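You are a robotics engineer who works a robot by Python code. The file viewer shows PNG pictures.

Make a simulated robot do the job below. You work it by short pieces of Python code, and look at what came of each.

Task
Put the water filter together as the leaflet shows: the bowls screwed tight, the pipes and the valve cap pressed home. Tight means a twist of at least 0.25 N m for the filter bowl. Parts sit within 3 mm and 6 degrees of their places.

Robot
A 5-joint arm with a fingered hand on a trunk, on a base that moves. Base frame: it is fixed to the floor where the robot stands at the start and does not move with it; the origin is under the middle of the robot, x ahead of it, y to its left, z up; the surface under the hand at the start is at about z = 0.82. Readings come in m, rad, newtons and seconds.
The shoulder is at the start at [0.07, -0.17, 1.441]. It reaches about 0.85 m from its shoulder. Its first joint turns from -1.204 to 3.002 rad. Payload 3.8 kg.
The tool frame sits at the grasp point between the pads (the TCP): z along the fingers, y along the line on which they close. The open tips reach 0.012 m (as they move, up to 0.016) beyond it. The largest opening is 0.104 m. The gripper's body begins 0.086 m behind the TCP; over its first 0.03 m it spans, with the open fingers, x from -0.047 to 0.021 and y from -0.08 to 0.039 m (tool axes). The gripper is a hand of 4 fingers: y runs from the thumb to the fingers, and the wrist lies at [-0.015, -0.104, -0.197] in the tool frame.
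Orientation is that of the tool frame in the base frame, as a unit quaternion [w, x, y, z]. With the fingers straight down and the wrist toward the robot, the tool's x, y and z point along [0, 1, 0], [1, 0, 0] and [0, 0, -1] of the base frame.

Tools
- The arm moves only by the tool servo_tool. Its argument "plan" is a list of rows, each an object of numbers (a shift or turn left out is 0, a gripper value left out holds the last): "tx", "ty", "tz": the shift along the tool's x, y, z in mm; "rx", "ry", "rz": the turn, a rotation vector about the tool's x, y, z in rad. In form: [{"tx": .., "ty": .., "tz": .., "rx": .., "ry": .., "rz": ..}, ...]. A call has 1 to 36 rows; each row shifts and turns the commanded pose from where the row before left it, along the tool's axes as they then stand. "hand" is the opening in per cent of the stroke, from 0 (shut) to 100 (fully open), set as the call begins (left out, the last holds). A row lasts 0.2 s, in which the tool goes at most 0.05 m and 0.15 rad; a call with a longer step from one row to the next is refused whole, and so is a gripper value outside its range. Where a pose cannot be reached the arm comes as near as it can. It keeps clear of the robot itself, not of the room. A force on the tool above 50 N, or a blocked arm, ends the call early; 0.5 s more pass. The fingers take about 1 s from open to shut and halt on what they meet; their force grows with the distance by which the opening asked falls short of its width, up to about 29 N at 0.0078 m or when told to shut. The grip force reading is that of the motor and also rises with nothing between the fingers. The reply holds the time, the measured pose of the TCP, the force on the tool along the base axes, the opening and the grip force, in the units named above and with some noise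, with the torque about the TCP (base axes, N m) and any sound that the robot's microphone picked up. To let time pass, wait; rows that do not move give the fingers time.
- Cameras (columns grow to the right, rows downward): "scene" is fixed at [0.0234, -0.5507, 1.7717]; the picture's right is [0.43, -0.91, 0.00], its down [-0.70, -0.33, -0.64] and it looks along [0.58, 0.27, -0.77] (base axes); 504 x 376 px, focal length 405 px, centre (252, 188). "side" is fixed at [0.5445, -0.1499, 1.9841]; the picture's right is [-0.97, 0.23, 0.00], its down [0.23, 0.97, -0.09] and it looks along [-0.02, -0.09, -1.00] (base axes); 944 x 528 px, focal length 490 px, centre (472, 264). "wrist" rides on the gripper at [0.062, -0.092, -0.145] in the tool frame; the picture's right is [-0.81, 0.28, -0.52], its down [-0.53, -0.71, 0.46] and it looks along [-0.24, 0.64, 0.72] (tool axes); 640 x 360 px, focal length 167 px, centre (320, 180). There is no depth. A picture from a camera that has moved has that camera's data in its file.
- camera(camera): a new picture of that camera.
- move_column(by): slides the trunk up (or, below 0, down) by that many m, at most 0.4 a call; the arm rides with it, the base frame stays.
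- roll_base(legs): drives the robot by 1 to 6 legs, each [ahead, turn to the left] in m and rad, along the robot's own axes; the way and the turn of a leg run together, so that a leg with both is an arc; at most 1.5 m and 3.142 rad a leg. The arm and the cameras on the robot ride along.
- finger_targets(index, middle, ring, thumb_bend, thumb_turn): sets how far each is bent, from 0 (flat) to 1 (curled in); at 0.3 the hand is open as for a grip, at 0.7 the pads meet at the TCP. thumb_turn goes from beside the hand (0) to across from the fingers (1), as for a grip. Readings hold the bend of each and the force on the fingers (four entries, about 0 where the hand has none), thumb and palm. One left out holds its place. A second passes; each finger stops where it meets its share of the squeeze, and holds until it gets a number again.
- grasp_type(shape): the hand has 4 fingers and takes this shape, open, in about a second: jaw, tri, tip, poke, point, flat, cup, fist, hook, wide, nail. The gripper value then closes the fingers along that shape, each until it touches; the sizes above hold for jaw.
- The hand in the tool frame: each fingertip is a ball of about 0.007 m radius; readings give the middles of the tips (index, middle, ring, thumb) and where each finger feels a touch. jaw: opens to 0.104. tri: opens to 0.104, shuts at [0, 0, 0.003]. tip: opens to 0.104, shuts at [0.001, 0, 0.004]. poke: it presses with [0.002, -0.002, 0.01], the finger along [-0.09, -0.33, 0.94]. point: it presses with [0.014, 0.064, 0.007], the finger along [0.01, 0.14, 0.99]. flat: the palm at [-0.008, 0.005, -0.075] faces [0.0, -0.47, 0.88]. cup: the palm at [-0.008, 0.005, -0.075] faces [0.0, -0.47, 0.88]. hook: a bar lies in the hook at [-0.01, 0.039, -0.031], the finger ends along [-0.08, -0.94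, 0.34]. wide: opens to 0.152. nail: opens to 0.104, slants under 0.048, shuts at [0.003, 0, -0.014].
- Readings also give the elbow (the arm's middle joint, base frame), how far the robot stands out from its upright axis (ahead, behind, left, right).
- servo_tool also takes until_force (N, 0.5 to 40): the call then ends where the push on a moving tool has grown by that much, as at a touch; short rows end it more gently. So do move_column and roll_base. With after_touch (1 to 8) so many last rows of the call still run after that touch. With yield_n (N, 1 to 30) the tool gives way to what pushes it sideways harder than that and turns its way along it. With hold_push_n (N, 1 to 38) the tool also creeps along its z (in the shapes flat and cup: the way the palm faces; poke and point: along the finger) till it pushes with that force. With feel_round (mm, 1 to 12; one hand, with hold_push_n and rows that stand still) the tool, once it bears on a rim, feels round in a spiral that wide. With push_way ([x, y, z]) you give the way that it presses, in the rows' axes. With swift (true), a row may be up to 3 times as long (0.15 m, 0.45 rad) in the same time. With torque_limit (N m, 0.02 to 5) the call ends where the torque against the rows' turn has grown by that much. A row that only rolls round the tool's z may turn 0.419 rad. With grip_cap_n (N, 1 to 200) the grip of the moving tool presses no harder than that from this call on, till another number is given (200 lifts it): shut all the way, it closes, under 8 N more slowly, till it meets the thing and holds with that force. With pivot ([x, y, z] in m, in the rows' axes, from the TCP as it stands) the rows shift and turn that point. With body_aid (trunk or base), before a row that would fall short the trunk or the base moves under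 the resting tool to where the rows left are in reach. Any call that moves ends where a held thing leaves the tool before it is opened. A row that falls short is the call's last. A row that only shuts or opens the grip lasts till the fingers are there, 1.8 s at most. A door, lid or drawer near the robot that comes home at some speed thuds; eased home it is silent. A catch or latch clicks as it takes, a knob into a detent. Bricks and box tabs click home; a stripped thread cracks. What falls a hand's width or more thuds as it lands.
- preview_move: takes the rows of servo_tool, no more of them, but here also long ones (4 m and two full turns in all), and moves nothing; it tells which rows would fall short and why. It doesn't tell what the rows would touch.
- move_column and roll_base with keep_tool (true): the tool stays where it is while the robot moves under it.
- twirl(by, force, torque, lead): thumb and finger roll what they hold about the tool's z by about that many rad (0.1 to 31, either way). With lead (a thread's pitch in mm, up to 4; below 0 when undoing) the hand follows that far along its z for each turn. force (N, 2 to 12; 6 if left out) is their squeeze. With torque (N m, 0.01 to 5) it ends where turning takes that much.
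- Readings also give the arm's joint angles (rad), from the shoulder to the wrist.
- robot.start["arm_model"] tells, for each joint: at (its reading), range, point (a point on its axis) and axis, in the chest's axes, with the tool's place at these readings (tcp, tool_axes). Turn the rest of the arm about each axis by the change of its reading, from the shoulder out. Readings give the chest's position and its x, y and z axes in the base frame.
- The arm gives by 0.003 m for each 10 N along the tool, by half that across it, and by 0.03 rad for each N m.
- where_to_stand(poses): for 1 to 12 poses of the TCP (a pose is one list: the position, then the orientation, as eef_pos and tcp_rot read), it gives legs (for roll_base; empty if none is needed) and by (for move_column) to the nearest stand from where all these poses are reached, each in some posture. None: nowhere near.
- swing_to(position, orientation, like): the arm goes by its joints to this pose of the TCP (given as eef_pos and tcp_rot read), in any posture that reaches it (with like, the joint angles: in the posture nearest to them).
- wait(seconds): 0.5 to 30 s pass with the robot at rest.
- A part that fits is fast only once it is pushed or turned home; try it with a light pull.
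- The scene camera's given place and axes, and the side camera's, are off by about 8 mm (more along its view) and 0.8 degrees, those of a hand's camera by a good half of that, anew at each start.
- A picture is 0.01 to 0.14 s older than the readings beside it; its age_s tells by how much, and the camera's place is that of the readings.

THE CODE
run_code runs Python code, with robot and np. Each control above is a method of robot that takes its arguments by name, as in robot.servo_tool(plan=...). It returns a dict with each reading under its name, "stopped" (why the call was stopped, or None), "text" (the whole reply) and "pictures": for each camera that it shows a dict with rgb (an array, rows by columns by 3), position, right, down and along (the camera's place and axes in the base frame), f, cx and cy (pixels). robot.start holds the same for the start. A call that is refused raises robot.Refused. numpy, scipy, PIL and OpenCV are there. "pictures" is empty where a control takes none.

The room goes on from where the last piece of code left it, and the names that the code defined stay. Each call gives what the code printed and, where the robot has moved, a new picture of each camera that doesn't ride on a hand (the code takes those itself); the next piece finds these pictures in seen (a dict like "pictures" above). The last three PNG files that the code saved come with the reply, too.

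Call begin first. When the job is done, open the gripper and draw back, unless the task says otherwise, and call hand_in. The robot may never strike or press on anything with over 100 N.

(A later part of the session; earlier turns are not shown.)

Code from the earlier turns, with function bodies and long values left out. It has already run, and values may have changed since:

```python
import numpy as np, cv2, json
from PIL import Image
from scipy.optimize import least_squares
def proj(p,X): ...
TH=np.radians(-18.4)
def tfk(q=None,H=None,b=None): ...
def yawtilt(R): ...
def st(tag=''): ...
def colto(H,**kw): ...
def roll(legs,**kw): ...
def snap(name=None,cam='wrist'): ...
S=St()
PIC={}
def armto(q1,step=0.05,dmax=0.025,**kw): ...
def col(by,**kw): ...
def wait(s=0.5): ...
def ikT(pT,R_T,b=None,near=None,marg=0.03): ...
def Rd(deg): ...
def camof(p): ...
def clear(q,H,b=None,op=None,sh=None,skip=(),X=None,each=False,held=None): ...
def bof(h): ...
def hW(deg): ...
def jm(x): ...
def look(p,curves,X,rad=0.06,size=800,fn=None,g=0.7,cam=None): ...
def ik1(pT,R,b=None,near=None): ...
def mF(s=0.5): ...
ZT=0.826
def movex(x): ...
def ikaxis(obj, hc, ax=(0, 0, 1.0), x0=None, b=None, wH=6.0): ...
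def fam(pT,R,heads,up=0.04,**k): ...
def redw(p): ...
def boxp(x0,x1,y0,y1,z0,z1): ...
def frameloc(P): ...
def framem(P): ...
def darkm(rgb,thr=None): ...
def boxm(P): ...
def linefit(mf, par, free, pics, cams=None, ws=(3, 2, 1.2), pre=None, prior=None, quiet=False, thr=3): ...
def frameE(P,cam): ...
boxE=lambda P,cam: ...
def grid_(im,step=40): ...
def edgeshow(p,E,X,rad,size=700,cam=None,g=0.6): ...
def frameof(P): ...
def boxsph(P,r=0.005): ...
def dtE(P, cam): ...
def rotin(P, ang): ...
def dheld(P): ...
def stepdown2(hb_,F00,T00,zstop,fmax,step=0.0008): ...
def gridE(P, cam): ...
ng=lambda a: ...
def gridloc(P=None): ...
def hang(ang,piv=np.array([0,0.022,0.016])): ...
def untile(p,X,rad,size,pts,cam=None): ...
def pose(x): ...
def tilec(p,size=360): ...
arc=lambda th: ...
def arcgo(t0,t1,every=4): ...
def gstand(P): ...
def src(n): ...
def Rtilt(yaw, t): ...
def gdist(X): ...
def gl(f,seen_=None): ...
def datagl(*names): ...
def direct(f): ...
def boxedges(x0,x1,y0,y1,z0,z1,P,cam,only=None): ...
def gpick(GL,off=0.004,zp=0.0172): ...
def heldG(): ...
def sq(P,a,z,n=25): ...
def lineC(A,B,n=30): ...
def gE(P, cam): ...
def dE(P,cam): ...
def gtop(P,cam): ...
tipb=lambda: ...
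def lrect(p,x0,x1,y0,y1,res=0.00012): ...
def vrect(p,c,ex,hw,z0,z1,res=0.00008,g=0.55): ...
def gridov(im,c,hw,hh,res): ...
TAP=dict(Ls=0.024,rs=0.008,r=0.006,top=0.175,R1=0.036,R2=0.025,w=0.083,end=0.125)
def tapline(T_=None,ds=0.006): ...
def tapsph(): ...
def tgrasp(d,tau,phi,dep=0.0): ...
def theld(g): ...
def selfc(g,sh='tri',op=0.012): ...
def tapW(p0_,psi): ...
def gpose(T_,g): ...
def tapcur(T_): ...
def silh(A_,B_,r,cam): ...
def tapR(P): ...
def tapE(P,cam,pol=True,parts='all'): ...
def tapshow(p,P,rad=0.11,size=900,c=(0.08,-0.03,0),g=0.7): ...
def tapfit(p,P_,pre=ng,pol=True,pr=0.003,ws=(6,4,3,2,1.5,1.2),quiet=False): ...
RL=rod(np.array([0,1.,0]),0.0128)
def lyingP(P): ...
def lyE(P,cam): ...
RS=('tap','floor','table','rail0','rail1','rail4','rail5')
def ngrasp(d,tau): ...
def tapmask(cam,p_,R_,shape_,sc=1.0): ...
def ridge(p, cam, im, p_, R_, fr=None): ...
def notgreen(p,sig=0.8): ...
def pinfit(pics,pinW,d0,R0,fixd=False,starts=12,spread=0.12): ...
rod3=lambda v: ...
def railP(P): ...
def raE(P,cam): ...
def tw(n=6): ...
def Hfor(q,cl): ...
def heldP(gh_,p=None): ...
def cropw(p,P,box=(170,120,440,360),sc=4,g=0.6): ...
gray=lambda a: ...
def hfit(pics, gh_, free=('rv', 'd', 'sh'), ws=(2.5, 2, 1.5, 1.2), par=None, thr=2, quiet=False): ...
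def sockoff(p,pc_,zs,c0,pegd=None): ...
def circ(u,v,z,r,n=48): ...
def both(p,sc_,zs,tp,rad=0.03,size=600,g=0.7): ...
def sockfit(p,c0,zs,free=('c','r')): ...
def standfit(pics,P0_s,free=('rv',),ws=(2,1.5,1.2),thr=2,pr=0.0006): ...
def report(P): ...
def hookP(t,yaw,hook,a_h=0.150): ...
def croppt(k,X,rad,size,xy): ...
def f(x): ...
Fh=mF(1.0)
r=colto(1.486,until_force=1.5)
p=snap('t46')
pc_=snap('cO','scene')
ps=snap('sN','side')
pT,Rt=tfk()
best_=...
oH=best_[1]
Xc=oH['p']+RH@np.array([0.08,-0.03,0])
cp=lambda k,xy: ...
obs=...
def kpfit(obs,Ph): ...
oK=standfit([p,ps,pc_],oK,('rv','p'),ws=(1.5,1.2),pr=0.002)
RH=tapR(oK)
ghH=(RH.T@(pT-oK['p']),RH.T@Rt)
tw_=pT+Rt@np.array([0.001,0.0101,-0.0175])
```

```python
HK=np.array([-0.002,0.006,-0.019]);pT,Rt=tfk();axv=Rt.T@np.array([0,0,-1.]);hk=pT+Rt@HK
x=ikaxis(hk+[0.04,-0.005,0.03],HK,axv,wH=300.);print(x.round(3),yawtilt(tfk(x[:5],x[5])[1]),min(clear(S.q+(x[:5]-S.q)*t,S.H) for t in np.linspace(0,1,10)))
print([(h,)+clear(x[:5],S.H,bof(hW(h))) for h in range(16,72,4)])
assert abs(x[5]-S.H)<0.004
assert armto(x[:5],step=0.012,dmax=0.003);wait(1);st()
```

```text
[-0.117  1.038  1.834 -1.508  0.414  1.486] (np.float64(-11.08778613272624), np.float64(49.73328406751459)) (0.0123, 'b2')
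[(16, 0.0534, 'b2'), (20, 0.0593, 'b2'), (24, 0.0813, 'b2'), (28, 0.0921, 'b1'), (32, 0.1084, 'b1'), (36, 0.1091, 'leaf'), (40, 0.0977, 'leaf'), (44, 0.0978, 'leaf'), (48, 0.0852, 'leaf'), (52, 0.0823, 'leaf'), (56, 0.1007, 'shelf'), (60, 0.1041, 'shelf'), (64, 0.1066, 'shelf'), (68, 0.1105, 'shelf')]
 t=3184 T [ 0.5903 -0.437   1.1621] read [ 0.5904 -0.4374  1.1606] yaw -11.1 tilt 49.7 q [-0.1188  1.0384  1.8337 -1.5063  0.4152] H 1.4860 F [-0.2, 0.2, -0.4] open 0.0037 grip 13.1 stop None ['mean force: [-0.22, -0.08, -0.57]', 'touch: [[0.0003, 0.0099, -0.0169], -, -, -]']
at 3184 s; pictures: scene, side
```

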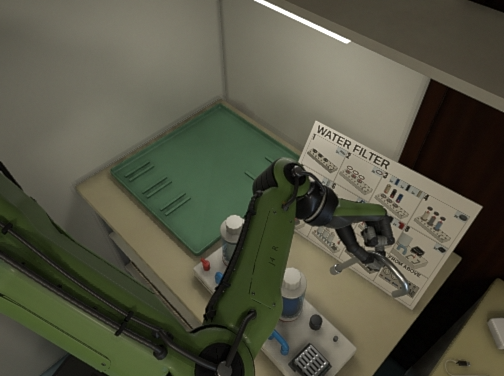

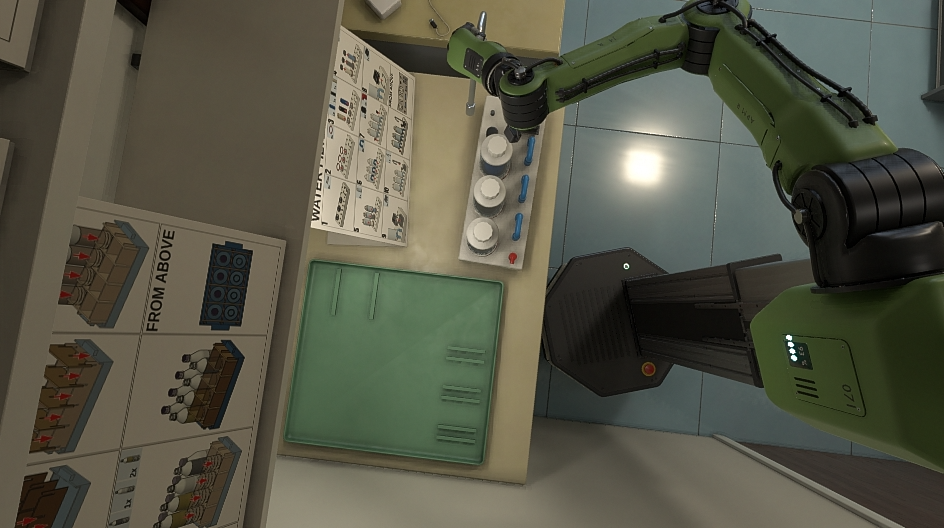

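```python
r=roll([[0,hW(24)-S.b[2]]],until_force=4);print(r['stopped']);st()
assert 'touch' in S.r
r=roll([[0,hW(68)-S.b[2]]],until_force=4);print(r['stopped']);wait(1.5);st();print(np.degrees(S.b[2]-TH))
P_=heldP(ghH);print(P_['p'],P_['R0'].round(2))
r=col(ZT+0.04-P_['p'][2],until_force=2.0);wait(1.5);st()
p=snap('t47');pc_=snap('cP','scene');ps=snap('sO','side');pT,Rt=tfk()
Image.fromarray(np.hstack([tapshow(k,heldP(ghH),0.13,640) for k in (p,ps,pc_)])).save('a.png')
```

```text
None
 t=3185 T [ 0.6521 -0.3552  1.1604] read [ 0.6513 -0.3556  1.1609] yaw -2.8 tilt 49.8 q [-0.1191  1.039   1.8344 -1.5077  0.4146] H 1.4840 F [0.6, 0.4, -1.4] open 0.0037 grip 13.0 stop None ['touch: [[0.0011, 0.0103, -0.0166], -, -, -]']
None
 t=3193 T [0.7528 0.166  1.1607] read [0.7523 0.1662 1.162 ] yaw 40.8 tilt 49.8 q [-0.1195  1.0395  1.8353 -1.5092  0.4146] H 1.4840 F [0.2, -0.2, -0.4] open 0.0037 grip 12.6 stop None ['mean force: [0.07, -0.15, -0.54]', 'touch: [[0.0004, 0.0104, -0.0167], -, -, -]']
67.74743422374502
[0.701  0.2208 1.022 ] [[ 0.26 -0.68 -0.69]
 [-0.25  0.64 -0.73]
 [ 0.93  0.36 -0.01]]
 t=3205 T [0.7528 0.166  1.0047] read [0.7528 0.166  1.0051] yaw 40.8 tilt 49.8 q [-0.1192  1.0394  1.8352 -1.5095  0.4143] H 1.3280 F [0.1, 0.5, -0.2] open 0.0037 grip 12.9 stop None ['mean force: [-0.18, 0.06, -0.99]', 'touch: [[0.0011, 0.0085, -0.0174], -, -, -]']
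at 3205 s; pictures: scene, side, a.png
```

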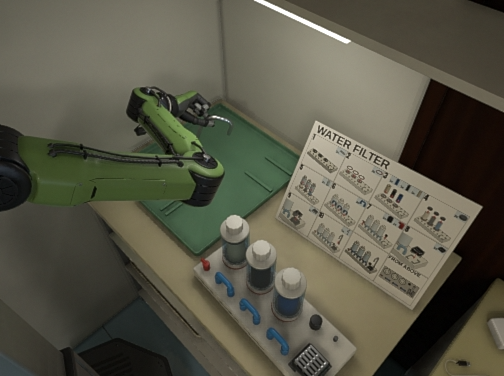

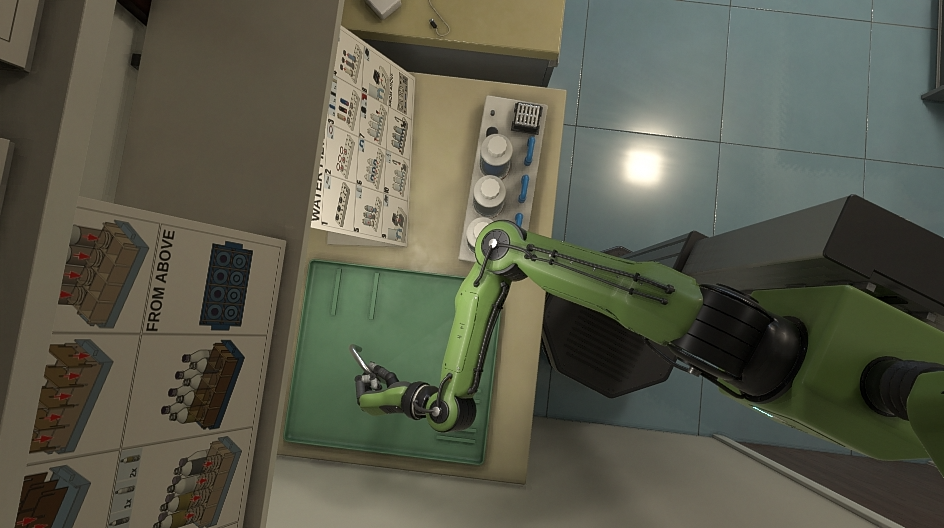

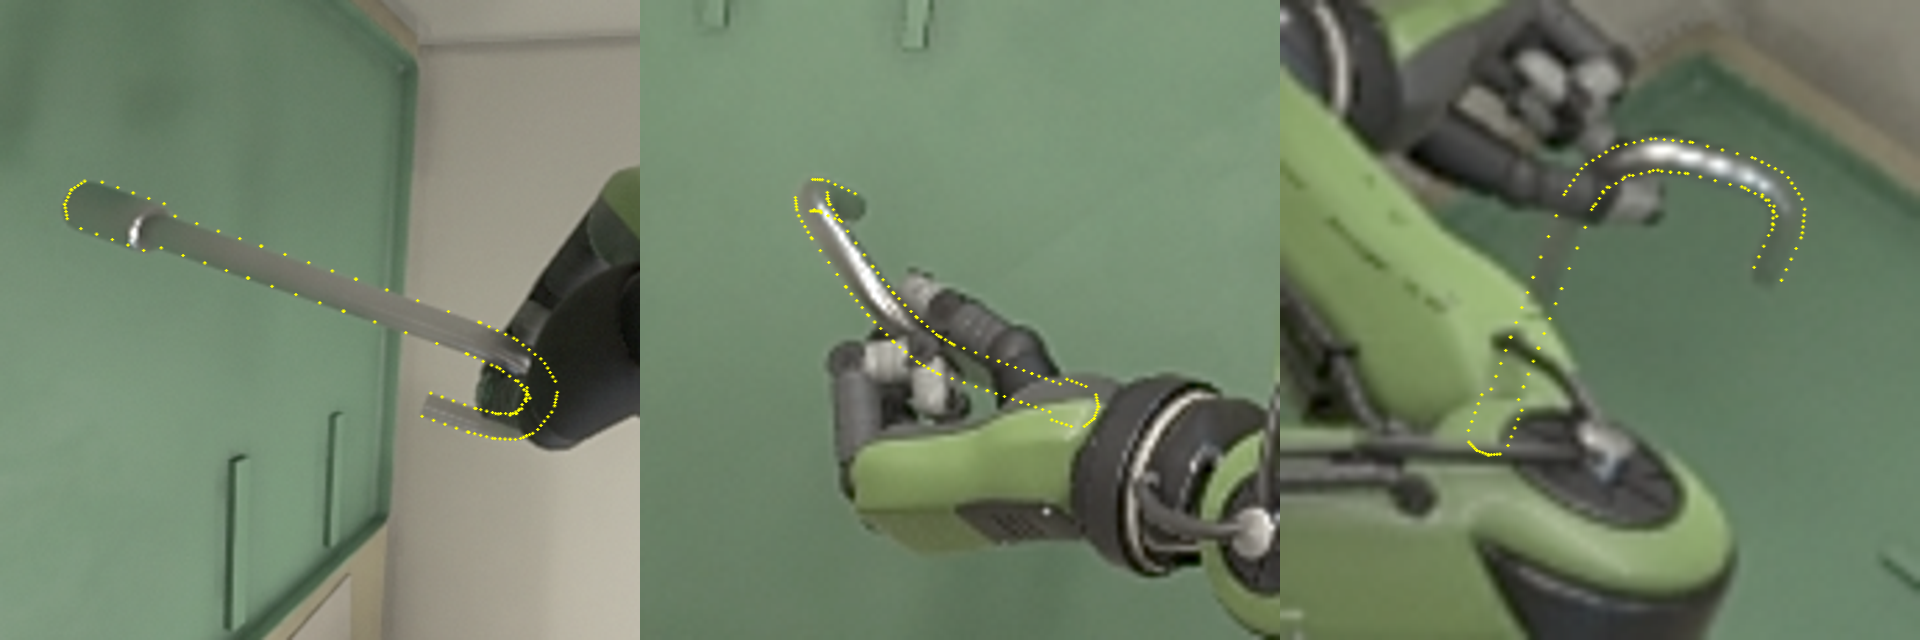

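```python
dirv=lambda a:np.array([np.cos(np.radians(a)),np.sin(np.radians(a)),0])
print('hook now',pT+Rt@HK,'socket',heldP(ghH)['p'],(pT+Rt@HK-heldP(ghH)['p']).round(4))
Sx=np.array([0.695,0.30,ZT+0.003]);Lh=0.165;AZ=-95
path=[]
for th in np.linspace(23,58,8): path.append(Sx+Lh*(np.sin(np.radians(th))*dirv(AZ)+[0,0,np.cos(np.radians(th))]))
al=Lh*np.sin(np.radians(58));rr=Lh*np.cos(np.radians(58))
for ph in np.linspace(0,72,10)[1:]: path.append(Sx+al*dirv(AZ)+rr*(1.12*np.sin(np.radians(ph))*dirv(AZ+90)+[0,0,np.cos(np.radians(ph))]))
path=np.array(path);print(path[[0,7,-1]].round(3))
Rrel=Rd(yawtilt(Rt)[0]).T@Rt
for h in (76,80,84):
  for yw in (15,25,35):
    out=[]
    for P_ in path[[0,4,7,11,-1]]:
        R=Rd(yw)@Rrel;L=[x for x in ikT(P_-R@HK,R,bof(hW(h))) if x[5]>1.0 and x[3]<0]
        out.append('--' if not L else '%.2f/%.2f/%.3f'%(max(L,key=lambda x:x[5])[5],jm(max(L,key=lambda x:x[5])),clear(max(L,key=lambda x:x[5])[:5],max(L,key=lambda x:x[5])[5],bof(hW(h)),held=np.zeros((0,4)))[0]))
    print(h,yw,out)
```

```text
hook now [0.7487 0.1799 1.0185] socket [0.701  0.2208 0.866 ] [ 0.0477 -0.0409  0.1524]
[[0.689 0.236 0.981]
 [0.683 0.161 0.916]
 [0.776 0.152 0.856]]
76 15 ['--', '--', '1.28/0.08/0.056', '1.28/0.26/0.054', '1.23/0.39/0.007']
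76 25 ['--', '1.29/0.15/0.070', '1.29/0.23/0.061', '1.29/0.42/0.054', '1.25/0.55/0.007']
76 35 ['1.28/0.19/0.077', '1.31/0.32/0.088', '1.29/0.38/0.068', '1.30/0.57/0.054', '1.26/0.71/0.007']
80 15 ['--', '1.33/0.13/0.085', '1.33/0.20/0.068', '1.33/0.38/0.054', '1.28/0.51/0.007']
80 25 ['1.31/0.13/0.063', '1.34/0.26/0.101', '1.33/0.32/0.068', '1.33/0.50/0.054', '1.29/0.64/0.007']
80 35 ['1.34/0.31/0.091', '1.34/0.40/0.101', '1.32/0.45/0.068', '1.33/0.60/0.054', '1.29/0.68/0.007']
84 15 ['1.36/0.12/0.037', '1.38/0.25/0.085', '1.37/0.31/0.068', '1.37/0.49/0.054', '1.32/0.62/0.007']
84 25 ['1.37/0.26/0.063', '1.38/0.36/0.101', '1.36/0.40/0.068', '1.36/0.59/0.054', '1.32/0.73/0.007']
84 35 ['1.38/0.40/0.091', '1.37/0.47/0.101', '1.35/0.45/0.068', '1.35/0.52/0.054', '1.31/0.60/0.007']
at 3205 s; pictures: none, as the robot has not moved
```

```python
print(st())
b80=bof(hW(80))
def hookx(P,yaw,b=None,near=None):
    R=Rd(yaw)@Rrel
    return ik1(np.array(P)-R@HK,R,b,near)
x=np.r_[S.q,S.H]
P0h=np.array([0.733,0.250,1.0185])
pts=[(P0h,32),(np.array([0.733,0.250,0.980]),32),(np.array([0.712,0.243,0.981]),32)]+[(p,30) for p in path]
for P,y in pts:
    x=hookx(P,y,b80,x);c=clear(x[:5],x[5],b80,held=np.zeros((0,4)))  if False else None
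    hs=S.held;S.held=None
    c=clear(x[:5],x[5],b80);S.held=hs
    print(P.round(3),x.round(3),'jm %.2f'%jm(x),c)
```

```text
t=3205 T [0.7528 0.166  1.0047] read [0.7528 0.166  1.0051] yaw 40.8 tilt 49.8 q [-0.1192  1.0394  1.8352 -1.5095  0.4143] H 1.3280 F [0.1, 0.5, -0.2] open 0.0037 grip 12.9 stop None ['mean force: [-0.18, 0.06, -0.99]', 'touch: [[0.0011, 0.0085, -0.0174], -, -, -]']
None
[0.733 0.25  1.018] [-0.147  1.028  1.661 -1.636  0.627  1.365] jm 0.37 (0.0681, 'wallL')
[0.733 0.25  0.98 ] [-0.147  1.028  1.661 -1.636  0.627  1.326] jm 0.37 (0.0681, 'wallL')
[0.712 0.243 0.981] [-0.201  1.03   1.742 -1.689  0.673  1.33 ] jm 0.32 (0.0751, 'wallL')
[0.689 0.236 0.981] [-0.223  1.024  1.821 -1.786  0.71   1.326] jm 0.22 (0.0767, 'wallL')
[0.688 0.223 0.975] [-0.281  1.026  1.818 -1.753  0.759  1.334] jm 0.25 (0.0897, 'wallL')
[0.687 0.21  0.967] [-0.333  1.03   1.816 -1.724  0.804  1.34 ] jm 0.28 (0.102, 'wallL')
[0.686 0.199 0.959] [-0.381  1.034  1.815 -1.698  0.845  1.342] jm 0.31 (0.1102, 'floor')
[0.685 0.188 0.95 ] [-0.424  1.039  1.814 -1.675  0.883  1.341] jm 0.33 (0.1008, 'floor')
[0.684 0.178 0.939] [-0.463  1.044  1.813 -1.655  0.917  1.338] jm 0.35 (0.0905, 'floor')
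[0.684 0.169 0.928] [-0.498  1.049  1.813 -1.637  0.948  1.333] jm 0.37 (0.0794, 'floor')
[0.683 0.161 0.916] [-0.529  1.054  1.813 -1.622  0.975  1.326] jm 0.39 (0.0676, 'floor')
[0.696 0.159 0.916] [-0.516  1.052  1.757 -1.572  0.963  1.331] jm 0.44 (0.0667, 'floor')
[0.71  0.158 0.913] [-0.5    1.049  1.701 -1.524  0.949  1.334] jm 0.48 (0.0642, 'floor')
[0.722 0.157 0.909] [-0.483  1.047  1.648 -1.479  0.934  1.333] jm 0.53 (0.06, 'floor')
[0.735 0.156 0.903] [-0.465  1.044  1.597 -1.437  0.919  1.331] jm 0.57 (0.0543, 'floor')
[0.746 0.155 0.896] [-0.447  1.042  1.55  -1.4    0.903  1.326] jm 0.61 (0.0471, 'floor')
[0.755 0.154 0.888] [-0.43   1.04   1.508 -1.366  0.888  1.32 ] jm 0.64 (0.0386, 'floor')
[0.764 0.154 0.878] [-0.415  1.038  1.472 -1.338  0.874  1.311] jm 0.67 (0.029, 'floor')
[0.77  0.153 0.867] [-0.401  1.036  1.442 -1.315  0.863  1.302] jm 0.69 (0.0185, 'floor')
[0.776 0.152 0.856] [-0.391  1.035  1.42  -1.298  0.854  1.291] jm 0.71 (0.0072, 'floor')
at 3205 s; pictures: none, as the robot has not moved
```

```python
hs=S.held
roll([[0,float(hW(80)-S.b[2])]]);st()
x=hookx(P0h,32);print(movex(x));wait(1.5);st()
p1=snap('ld1','side');p2=snap('ld1w','wrist');p3=snap('ld1s','scene')
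from PIL import Image
Pn=heldP(ghH)
print('socket',Pn['p'].round(4))
a=look(p1,[],np.array([0.70,0.24,0.9]),0.16,600);b_=look(p3,[],np.array([0.70,0.24,0.92]),0.16,600)
Image.fromarray(np.hstack([a,b_]).astype(np.uint8)).save('a.png')
Image.fromarray(p2['rgb']).resize((1280,720)).save('b.png')
```

```text
t=3207 T [0.7074 0.3116 1.0053] read [0.707  0.3118 1.005 ] yaw 53.1 tilt 49.9 q [-0.1188  1.0392  1.8354 -1.5104  0.4138] H 1.3285 F [-0.4, 0.3, -1.1] open 0.0037 grip 12.6 stop None ['touch: [[0.001, 0.0092, -0.0166], -, -, -]']
True
 t=3213 T [0.7349 0.2358 1.0047] read [0.7354 0.2367 1.0055] yaw 31.9 tilt 49.8 q [-0.144   1.0264  1.6567 -1.6345  0.6246] H 1.3650 F [0.3, 0.0, -0.6] open 0.0037 grip 13.4 stop None ['mean force: [-0.13, -0.11, -0.53]', 'touch: [[0.0013, 0.0095, -0.0154], -, -, -]']
socket [0.692  0.2979 0.8661]
at 3213 s; pictures: scene, side, a.png, b.png
```

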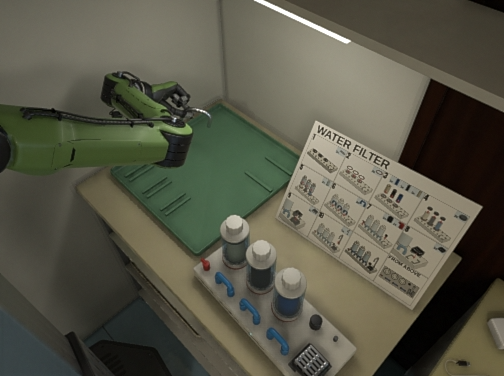

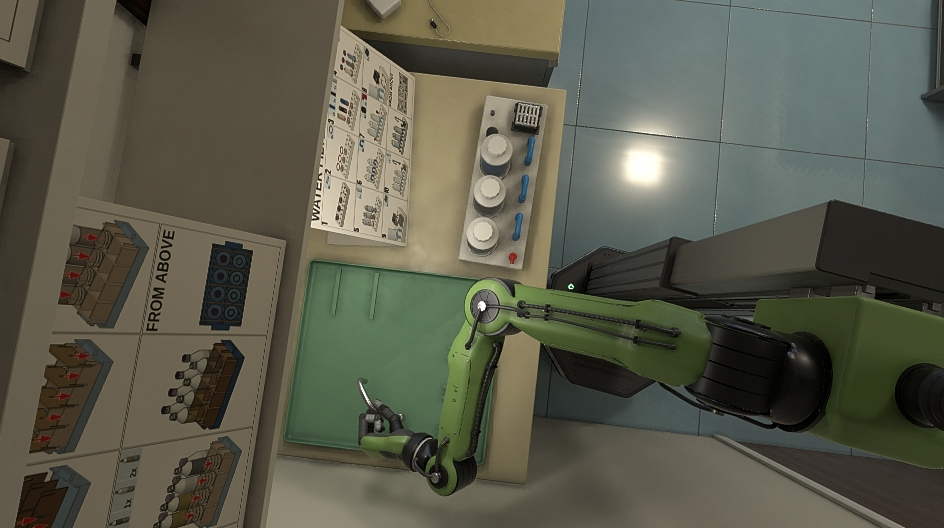

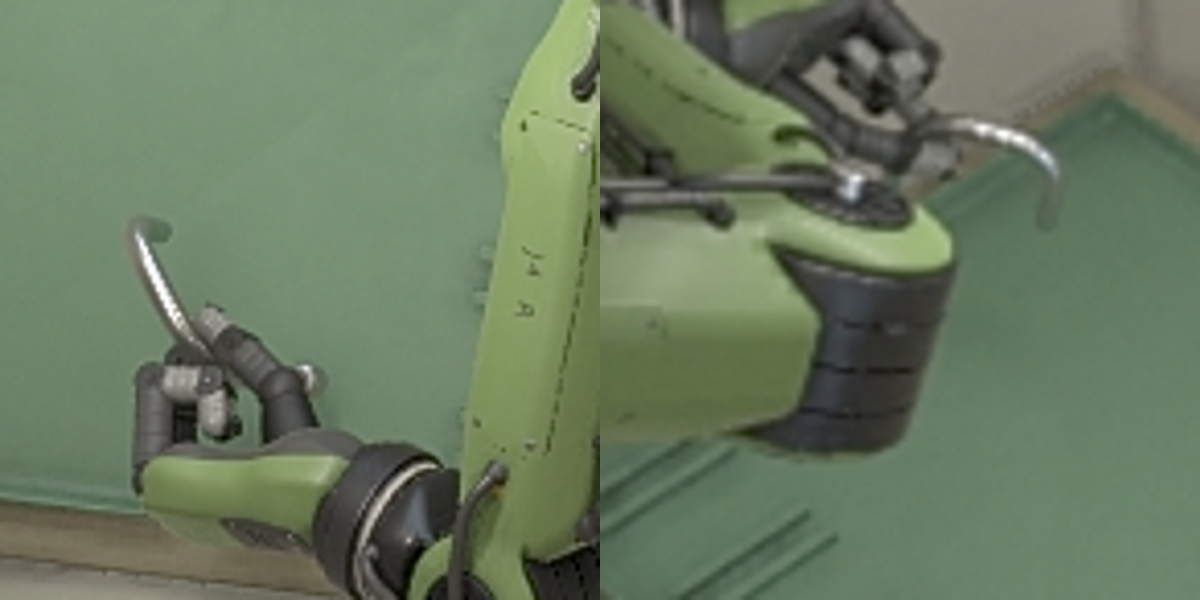

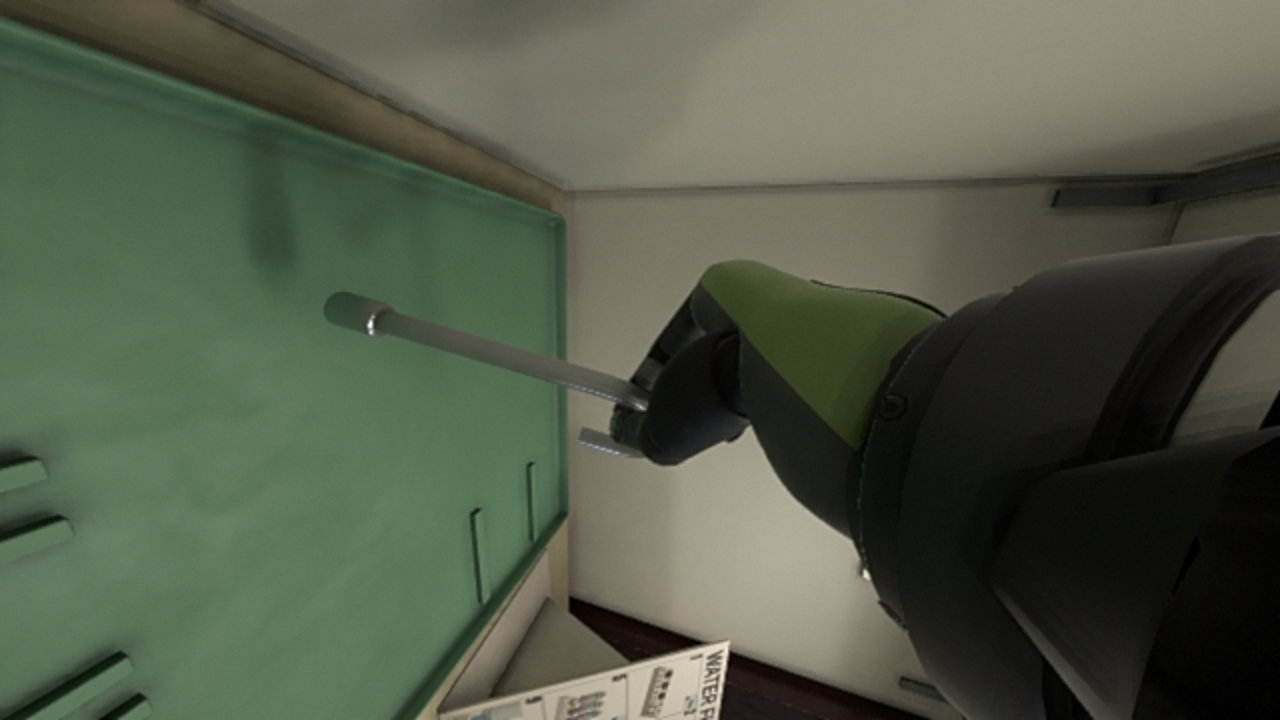

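```python
def view(tag,c=(0.70,0.22,0.88),rad=0.16):
    p1=snap(tag,'side');p2=snap(tag+'w','wrist');p3=snap(tag+'s','scene')
    a=look(p1,[],np.array(c),rad,600);b_=look(p3,[],np.array(c),rad,600)
    Image.fromarray(np.hstack([a,b_]).astype(np.uint8)).save('a.png')
    Image.fromarray(p2['rgb']).resize((1280,720)).save('b.png')
    return p1,p2,p3
Fb=mF(1.0)
col(-0.030);print(mF(1.0)-Fb,S.r['finger forces'])
for i in range(4):
    col(-0.002);print((mF(1.0)-Fb).round(2),S.r['finger forces'],S.r['touch'])
st()
_=view('ld2')
```

```text
[-0.0221  0.0664 -0.26  ] [0.8, 0.0, 0.0, 0.0, 0.1, 0.1]
[-0.16  0.03 -0.28] [0.9, 0.0, 0.0, 0.1, 0.0, 0.0] [[0.0016, 0.0086, -0.0161], None, None, None]
[ 0.27  0.16 -0.06] [0.8, 0.1, 0.0, 0.0, 0.0, 0.1] [[0.0017, 0.0086, -0.0155], None, None, None]
[ 0.1  -0.19  0.14] [0.7, 0.0, 0.1, 0.0, 0.0, 0.0] [[0.0015, 0.0099, -0.0171], None, None, None]
[ 0.13 -0.23  0.52] [0.4, 0.0, 0.0, 0.0, 0.0, 0.1] [[-0.0002, 0.0117, -0.0201], None, None, None]
 t=3223 T [0.7345 0.2359 0.967 ] read [0.7351 0.2356 0.9663] yaw 31.9 tilt 49.9 q [-0.1427  1.0262  1.6568 -1.6357  0.6226] H 1.3270 F [0.8, 0.0, -0.3] open 0.0037 grip 13.2 stop None ['mean force: [0.09, -0.24, 0.01]', 'touch: [[-0.0002, 0.0117, -0.0201], -, -, -]']
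at 3223 s; pictures: scene, side, a.png, b.png
```

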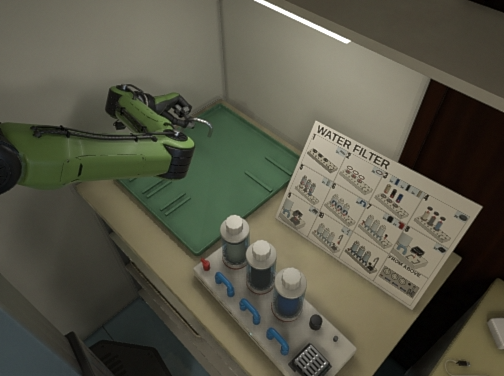

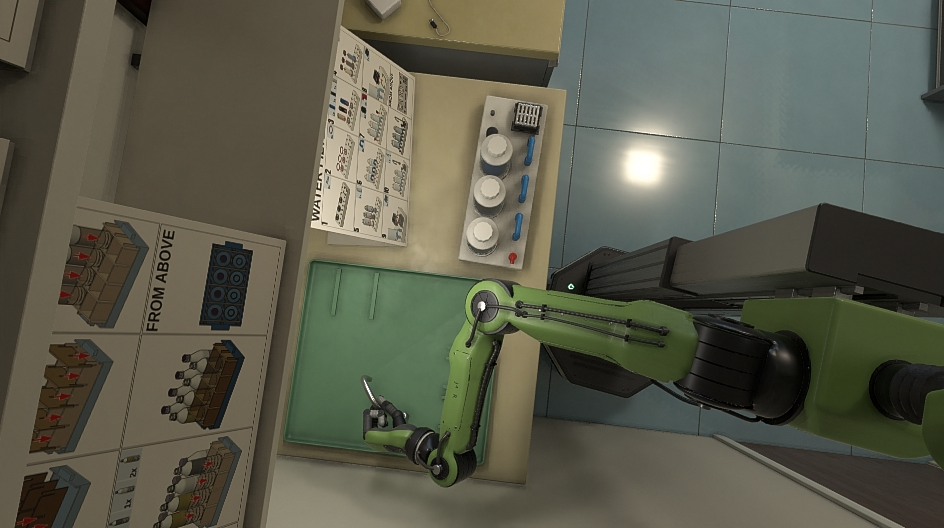

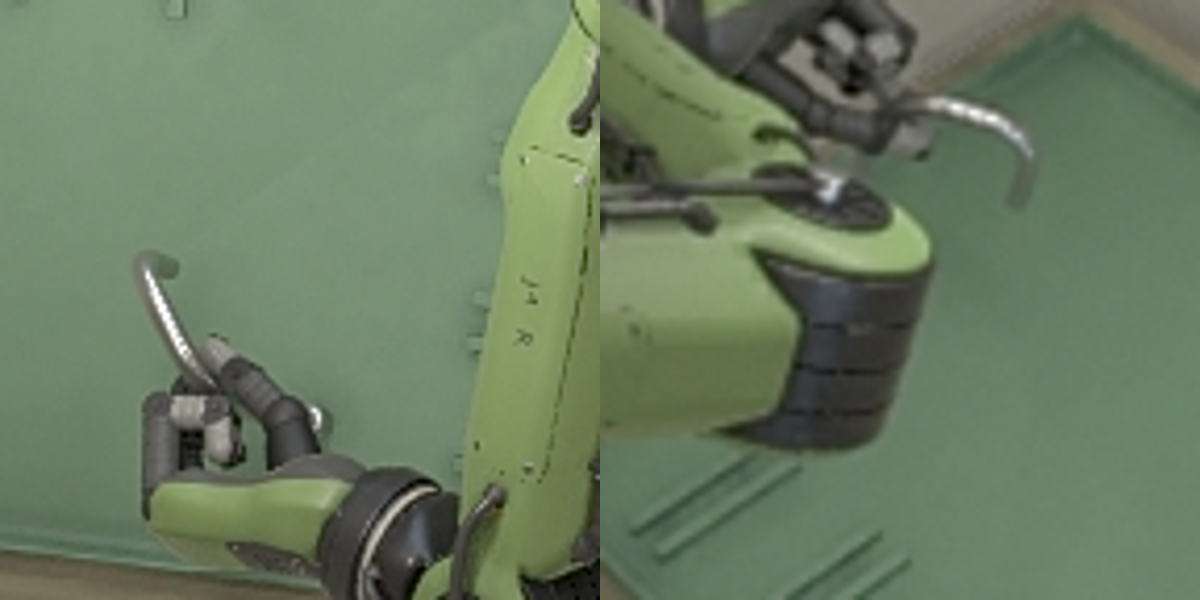

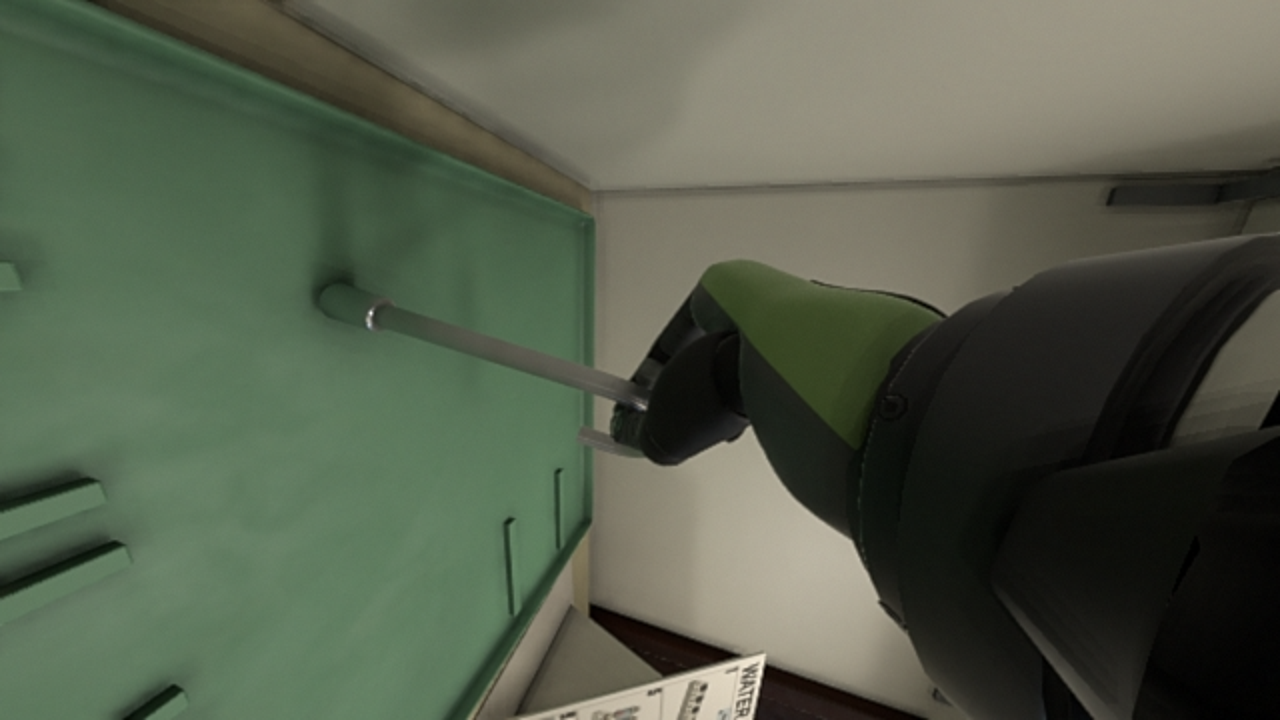

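```python
def lead(P,yaw=30):
    x=hookx(P,yaw);ok=movex(x);F_=mF(0.5)-Fb
    print(np.round(P,3),ok,F_.round(1),S.r['finger forces'],S.r['touch'][0],S.r['touch'][3])
    return ok and np.linalg.norm(F_)<3
for P,y in [((0.722,0.246,0.980),31.5),((0.711,0.243,0.980),31),((0.700,0.239,0.980),30.5)]+[(p,30) for p in path[:4]]:
    if not lead(P,y): break
_=view('ld3')
```

```text
Traceback (most recent call last):
  File "code316", line 7, in <module>
    if not lead(P,y): break
           ~~~~^^^^^
  File "code316", line 4, in lead
    print(np.round(P,3),ok,F_.round(1),S.r['finger forces'],S.r['touch'][0],S.r['touch'][3])
                                                            ~~~^^^^^^^^^
KeyError: 'touch'
at 3225 s; pictures: scene, side
```

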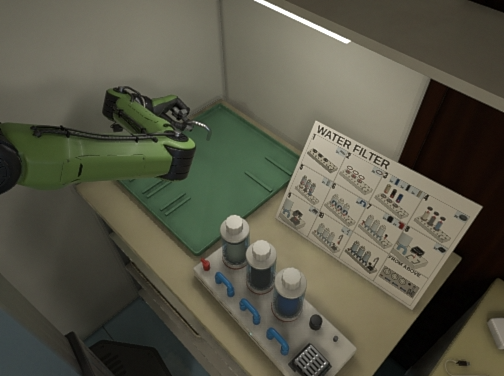

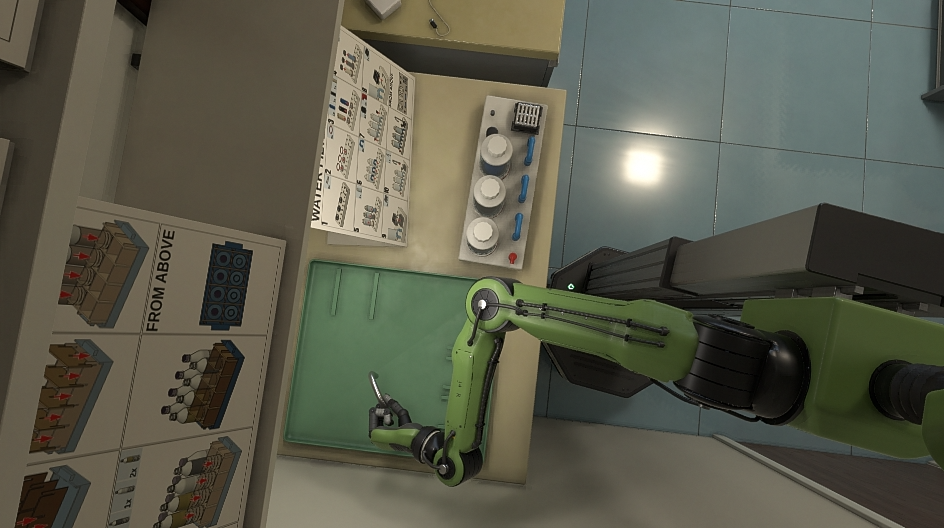

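```python
def lead(P,yaw=30):
    x=hookx(P,yaw);ok=movex(x);F_=mF(0.5)-Fb
    print(np.round(P,3),ok,F_.round(1),S.r['finger forces'],S.r.get('touch'))
    return ok and np.linalg.norm(F_)<3
for P,y in [((0.711,0.243,0.980),31),((0.700,0.239,0.980),30.5)]+[(p,30) for p in path[:3]]:
    if not lead(P,y): break
_=view('ld3')
```

```text
[0.711 0.243 0.98 ] True [-0.6  0.1  0.1] [0.5, 0.1, 0.0, 0.1, 0.1, 0.1] [[0.0022, 0.0064, -0.0142], None, None, None]
[0.7   0.239 0.98 ] True [ 0.   0.2 -0.2] [0.5, 0.0, 0.0, 0.1, 0.0, 0.1] [[0.0023, 0.0072, -0.014], None, None, None]
[0.689 0.236 0.981] True [-0.2 -0.1  0.2] [0.2, 0.0, 0.0, 0.1, 0.0, 0.1] [[0.0018, 0.008, -0.0157], None, None, None]
[0.688 0.223 0.975] True [ 0.6 -0.4  0.4] [0.3, 0.0, 0.0, 0.0, 0.0, 0.0] None
[0.687 0.21  0.967] True [0.  0.  0.2] [0.6, 0.0, 0.0, 0.0, 0.0, 0.1] [[0.0011, 0.007, -0.0139], None, None, None]
at 3234 s; pictures: scene, side, a.png, b.png
```

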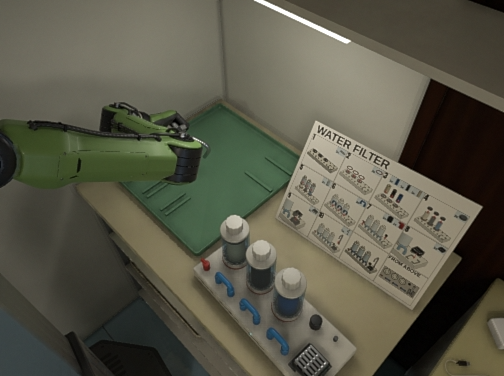

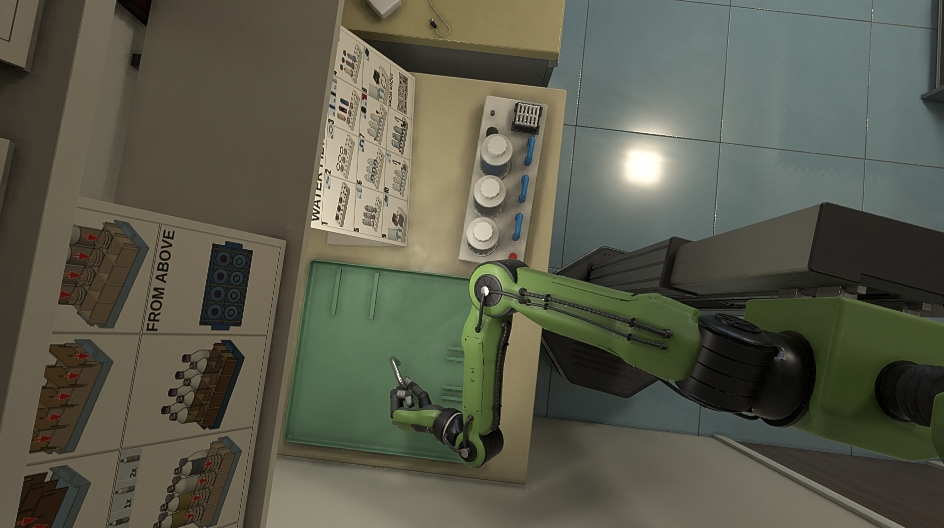

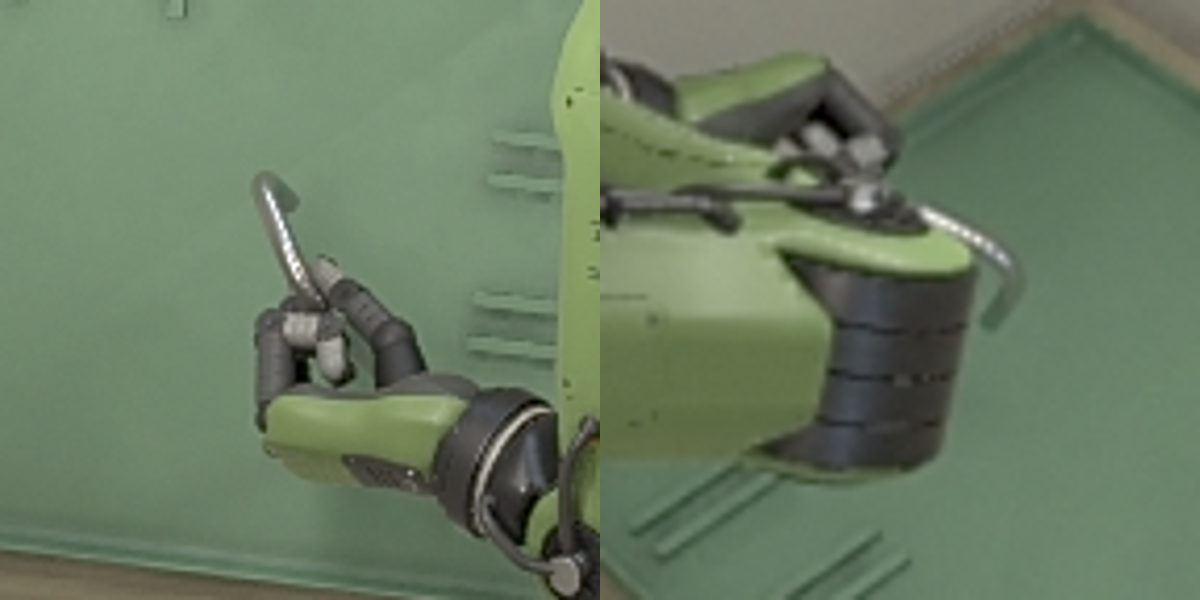

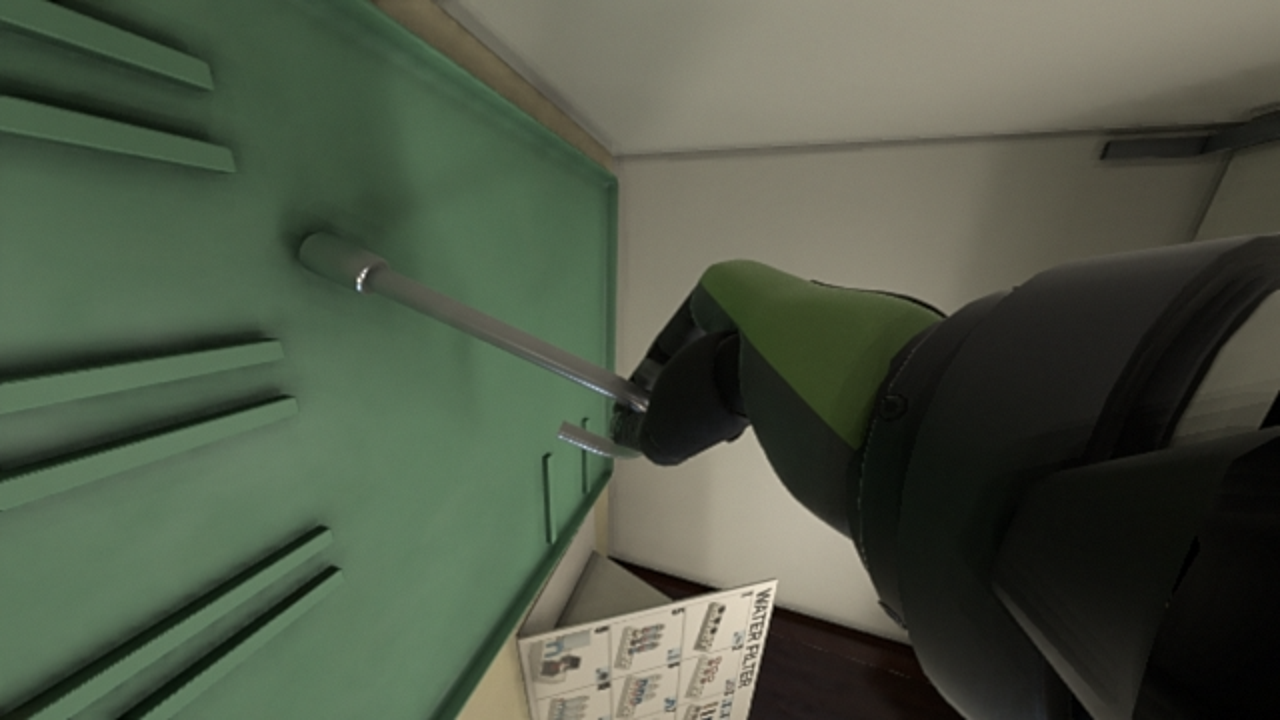

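```python
def rayz(p,xy,z):
    c=camof(p);d=c['along']+c['right']*(xy[0]-c['cx'])/c['f']+c['down']*(xy[1]-c['cy'])/c['f'];return c['position']+d*(z-c['position'][2])/d[2]
print(type(camof(PIC['ld3w'])), camof(PIC['ld3w']).keys())
for k,xy in (('ld2w',(166,150)),('ld3w',(157,124))):
    X=rayz(PIC[k],xy,ZT+0.004);print(k,X.round(4),proj(camof(PIC[k]),[X]))
```

```text
<class 'dict'> dict_keys(['position', 'right', 'down', 'along', 'f', 'cx', 'cy'])
ld2w [0.6896 0.2924 0.83  ] [[166. 150.]]
ld3w [0.6355 0.2776 0.83  ] [[157. 124.]]
at 3234 s; pictures: none, as the robot has not moved
```

```python
hs=S.held;S.held=None
gN=ngrasp(0.119,-10)
sh0=S.sh
for c,psi in (((0.6355,0.278),-22),((0.65,0.27),-35),((0.65,0.28),-45),((0.66,0.29),-55),((0.66,0.29),-65)):
    P=lyingP(dict(TAP,c=np.array(c),a=np.radians(psi)))
    pT_,R_=gpose((P['p'],P['R0']),gN)
    print(c,psi,pT_.round(3))
    fam(pT_,R_,range(30,131,12),skip=RS,sh='nail',op=0.03)
S.held=hs
```

```text
(0.6355, 0.278) -22 [0.749 0.232 0.819]
   head 54 [-0.89  2.31  1.52  0.08  2.02  1.09] jm 0.26 0.0861 rimL
   head 66 [-0.96  1.93  1.47 -0.02  1.81  1.19] jm 0.20 0.0861 rimL
   head 78 [-0.94  1.56  1.33  0.01  1.61  1.26] jm 0.21 0.0861 rimL
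   head 90 [-0.86  1.22  1.07  0.13  1.43  1.33] jm 0.29 0.0861 rimL
   head 102 [-0.72  0.96  0.62  0.38  1.3   1.38] jm 0.43 0.0861 rimL
   head 126 [ 2.62  2.35  0.63 -1.24 -1.74  1.29] jm 0.21 0.0861 rimL
(0.65, 0.27) -35 [0.75  0.2   0.819]
   head 54 [-1.02  2.29  1.56 -0.14  2.18  1.15] jm 0.13 0.0992 rail6
   head 66 [-1.04  1.91  1.52 -0.2   1.98  1.22] jm 0.12 0.0991 rail6
   head 78 [-0.99  1.53  1.38 -0.17  1.76  1.28] jm 0.17 0.0991 rail6
   head 90 [-0.86  1.16  1.09 -0.03  1.54  1.35] jm 0.29 0.0991 rail6
   head 102 [-0.65  0.88  0.55  0.26  1.38  1.41] jm 0.50 0.0991 rail6
   head 126 [ 2.66  2.4   0.68 -1.13 -1.61  1.31] jm 0.17 0.0992 rail6
(0.65, 0.28) -45 [0.736 0.194 0.819]
   head 78 [-1.08  1.59  1.48 -0.36  2.    1.28] jm 0.08 0.1018 rail6
   head 90 [-0.91  1.17  1.22 -0.24  1.72  1.35] jm 0.24 0.1018 rail6
   head 102 [-0.6   0.83  0.57  0.1   1.45  1.44] jm 0.54 0.1018 rail6
   head 126 [ 2.73  2.45  0.64 -0.93 -1.54  1.36] jm 0.12 0.1018 rail6
(0.66, 0.29) -55 [0.73  0.19  0.819]
   head 102 [-0.71  0.86  0.78 -0.14  1.67  1.43] jm 0.45 0.0993 rail6
   head 126 [ 2.72  2.48  0.49 -0.69 -1.4   1.4 ] jm 0.08 0.0994 rail6
(0.66, 0.29) -65 [0.712 0.179 0.819]
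   head 42 [ 0.39  0.31  1.55 -1.35  0.21  1.23] jm 0.66 0.0314 plate
   head 54 [ 0.21  0.44  1.07 -0.78  0.47  1.4 ] jm 0.84 0.0918 rail6
at 3234 s; pictures: none, as the robot has not moved
```

```python
hs=S.held;S.held=None
for c,psi in (((0.60,0.297),-90),((0.59,0.297),-85),((0.58,0.297),-80),((0.62,0.29),-70),((0.63,0.285),-60),((0.64,0.28),-50),((0.64,0.28),-40)):
    P=railP(dict(TAP,c=np.array(c),a=np.radians(psi)))
    pT_,R_=gpose((P['p'],P['R0']),gN)
    print(c,psi,pT_.round(3))
    fam(pT_,R_,range(30,119,8),skip=RS,sh='nail',op=0.03)
S.held=hs
print(np.round(RL,3))
```

```text
(0.6, 0.297) -90 [0.6   0.174 0.826]
   head 62 [-0.07  0.66  2.04 -1.82  1.12  1.23] jm 0.18 0.0269 red
   head 70 [-0.28  0.7   1.82 -1.52  1.37  1.33] jm 0.48 0.0467 rimF
   head 78 [-0.4   0.7   1.62 -1.31  1.56  1.4 ] jm 0.69 0.0468 rimF
(0.59, 0.297) -85 [0.601 0.175 0.826]
   head 62 [-0.11  0.65  2.01 -1.71  1.08  1.25] jm 0.30 0.0399 pp0:4
   head 70 [-0.31  0.71  1.82 -1.45  1.32  1.33] jm 0.56 0.0471 rimF
   head 78 [-0.44  0.73  1.64 -1.26  1.52  1.39] jm 0.71 0.0471 rimF
   head 86 [-0.53  0.72  1.48 -1.11  1.68  1.44] jm 0.62 0.0471 rimF
(0.58, 0.297) -80 [0.601 0.176 0.826]
   head 62 [-0.15  0.65  1.98 -1.6   1.03  1.27] jm 0.41 0.0476 rimF
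   head 70 [-0.34  0.71  1.81 -1.37  1.27  1.34] jm 0.64 0.0476 rimF
   head 78 [-0.47  0.75  1.66 -1.2   1.48  1.39] jm 0.68 0.0477 rimF
   head 86 [-0.58  0.76  1.53 -1.07  1.66  1.42] jm 0.57 0.0477 rimF
(0.62, 0.29) -70 [0.662 0.175 0.826]
   head 46 [ 0.36  0.41  1.93 -1.75  0.36  1.15] jm 0.25 -0.0267 plate
   head 54 [ 0.05  0.51  1.68 -1.29  0.62  1.3 ] jm 0.71 0.0705 b0
   head 62 [-0.09  0.59  1.5  -1.06  0.84  1.37] jm 0.94 0.0886 b0k
   head 70 [-0.22  0.66  1.36 -0.91  1.04  1.42] jm 0.94 0.1016 rimF
   head 78 [-0.34  0.71  1.25 -0.79  1.24  1.44] jm 0.81 0.1018 rimF
(0.63, 0.285) -60 [0.691 0.179 0.826]
   head 38 [ 0.47  0.23  1.72 -1.56  0.04  1.17] jm 0.45 0.0024 plate
   head 46 [ 0.24  0.32  1.32 -0.97  0.24  1.36] jm 0.73 0.1024 b0
   head 54 [ 0.17  0.41  1.06 -0.7   0.4   1.43] jm 0.81 0.1053 rail6
   head 94 [-1.05  1.15  1.42 -0.57  2.04  1.37] jm 0.10 0.1055 rail6
(0.64, 0.28) -50 [0.719 0.186 0.826]
   head 86 [-1.03  1.33  1.43 -0.44  1.92  1.34] jm 0.12 0.1041 rail6
   head 94 [-0.79  0.98  1.1  -0.28  1.62  1.41] jm 0.36 0.1041 rail6
   head 118 [ 2.85  2.46  0.42 -0.63 -1.66  1.44] jm 0.11 0.1042 rail6
(0.64, 0.28) -40 [0.734 0.201 0.826]
   head 70 [-1.09  1.84  1.56 -0.35  2.04  1.25] jm 0.07 0.1131 rail6
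   head 78 [-1.03  1.56  1.48 -0.32  1.88  1.29] jm 0.12 0.1131 rail6
   head 86 [-0.94  1.29  1.32 -0.25  1.7   1.33] jm 0.21 0.1131 rail6
   head 94 [-0.78  1.02  1.02 -0.11  1.5   1.39] jm 0.37 0.1131 rail6
   head 102 [-0.58  0.83  0.55  0.16  1.36  1.44] jm 0.51 0.1131 rail6
   head 110 [-0.46  0.76  0.1   0.44  1.37  1.44] jm 0.06 0.1131 rail6
   head 118 [ 2.75  2.42  0.32 -0.72 -1.73  1.42] jm 0.15 0.1131 rail6
[[ 1.     0.     0.013]
 [ 0.     1.     0.   ]
 [-0.013  0.     1.   ]]
at 3234 s; pictures: none, as the robot has not moved
```

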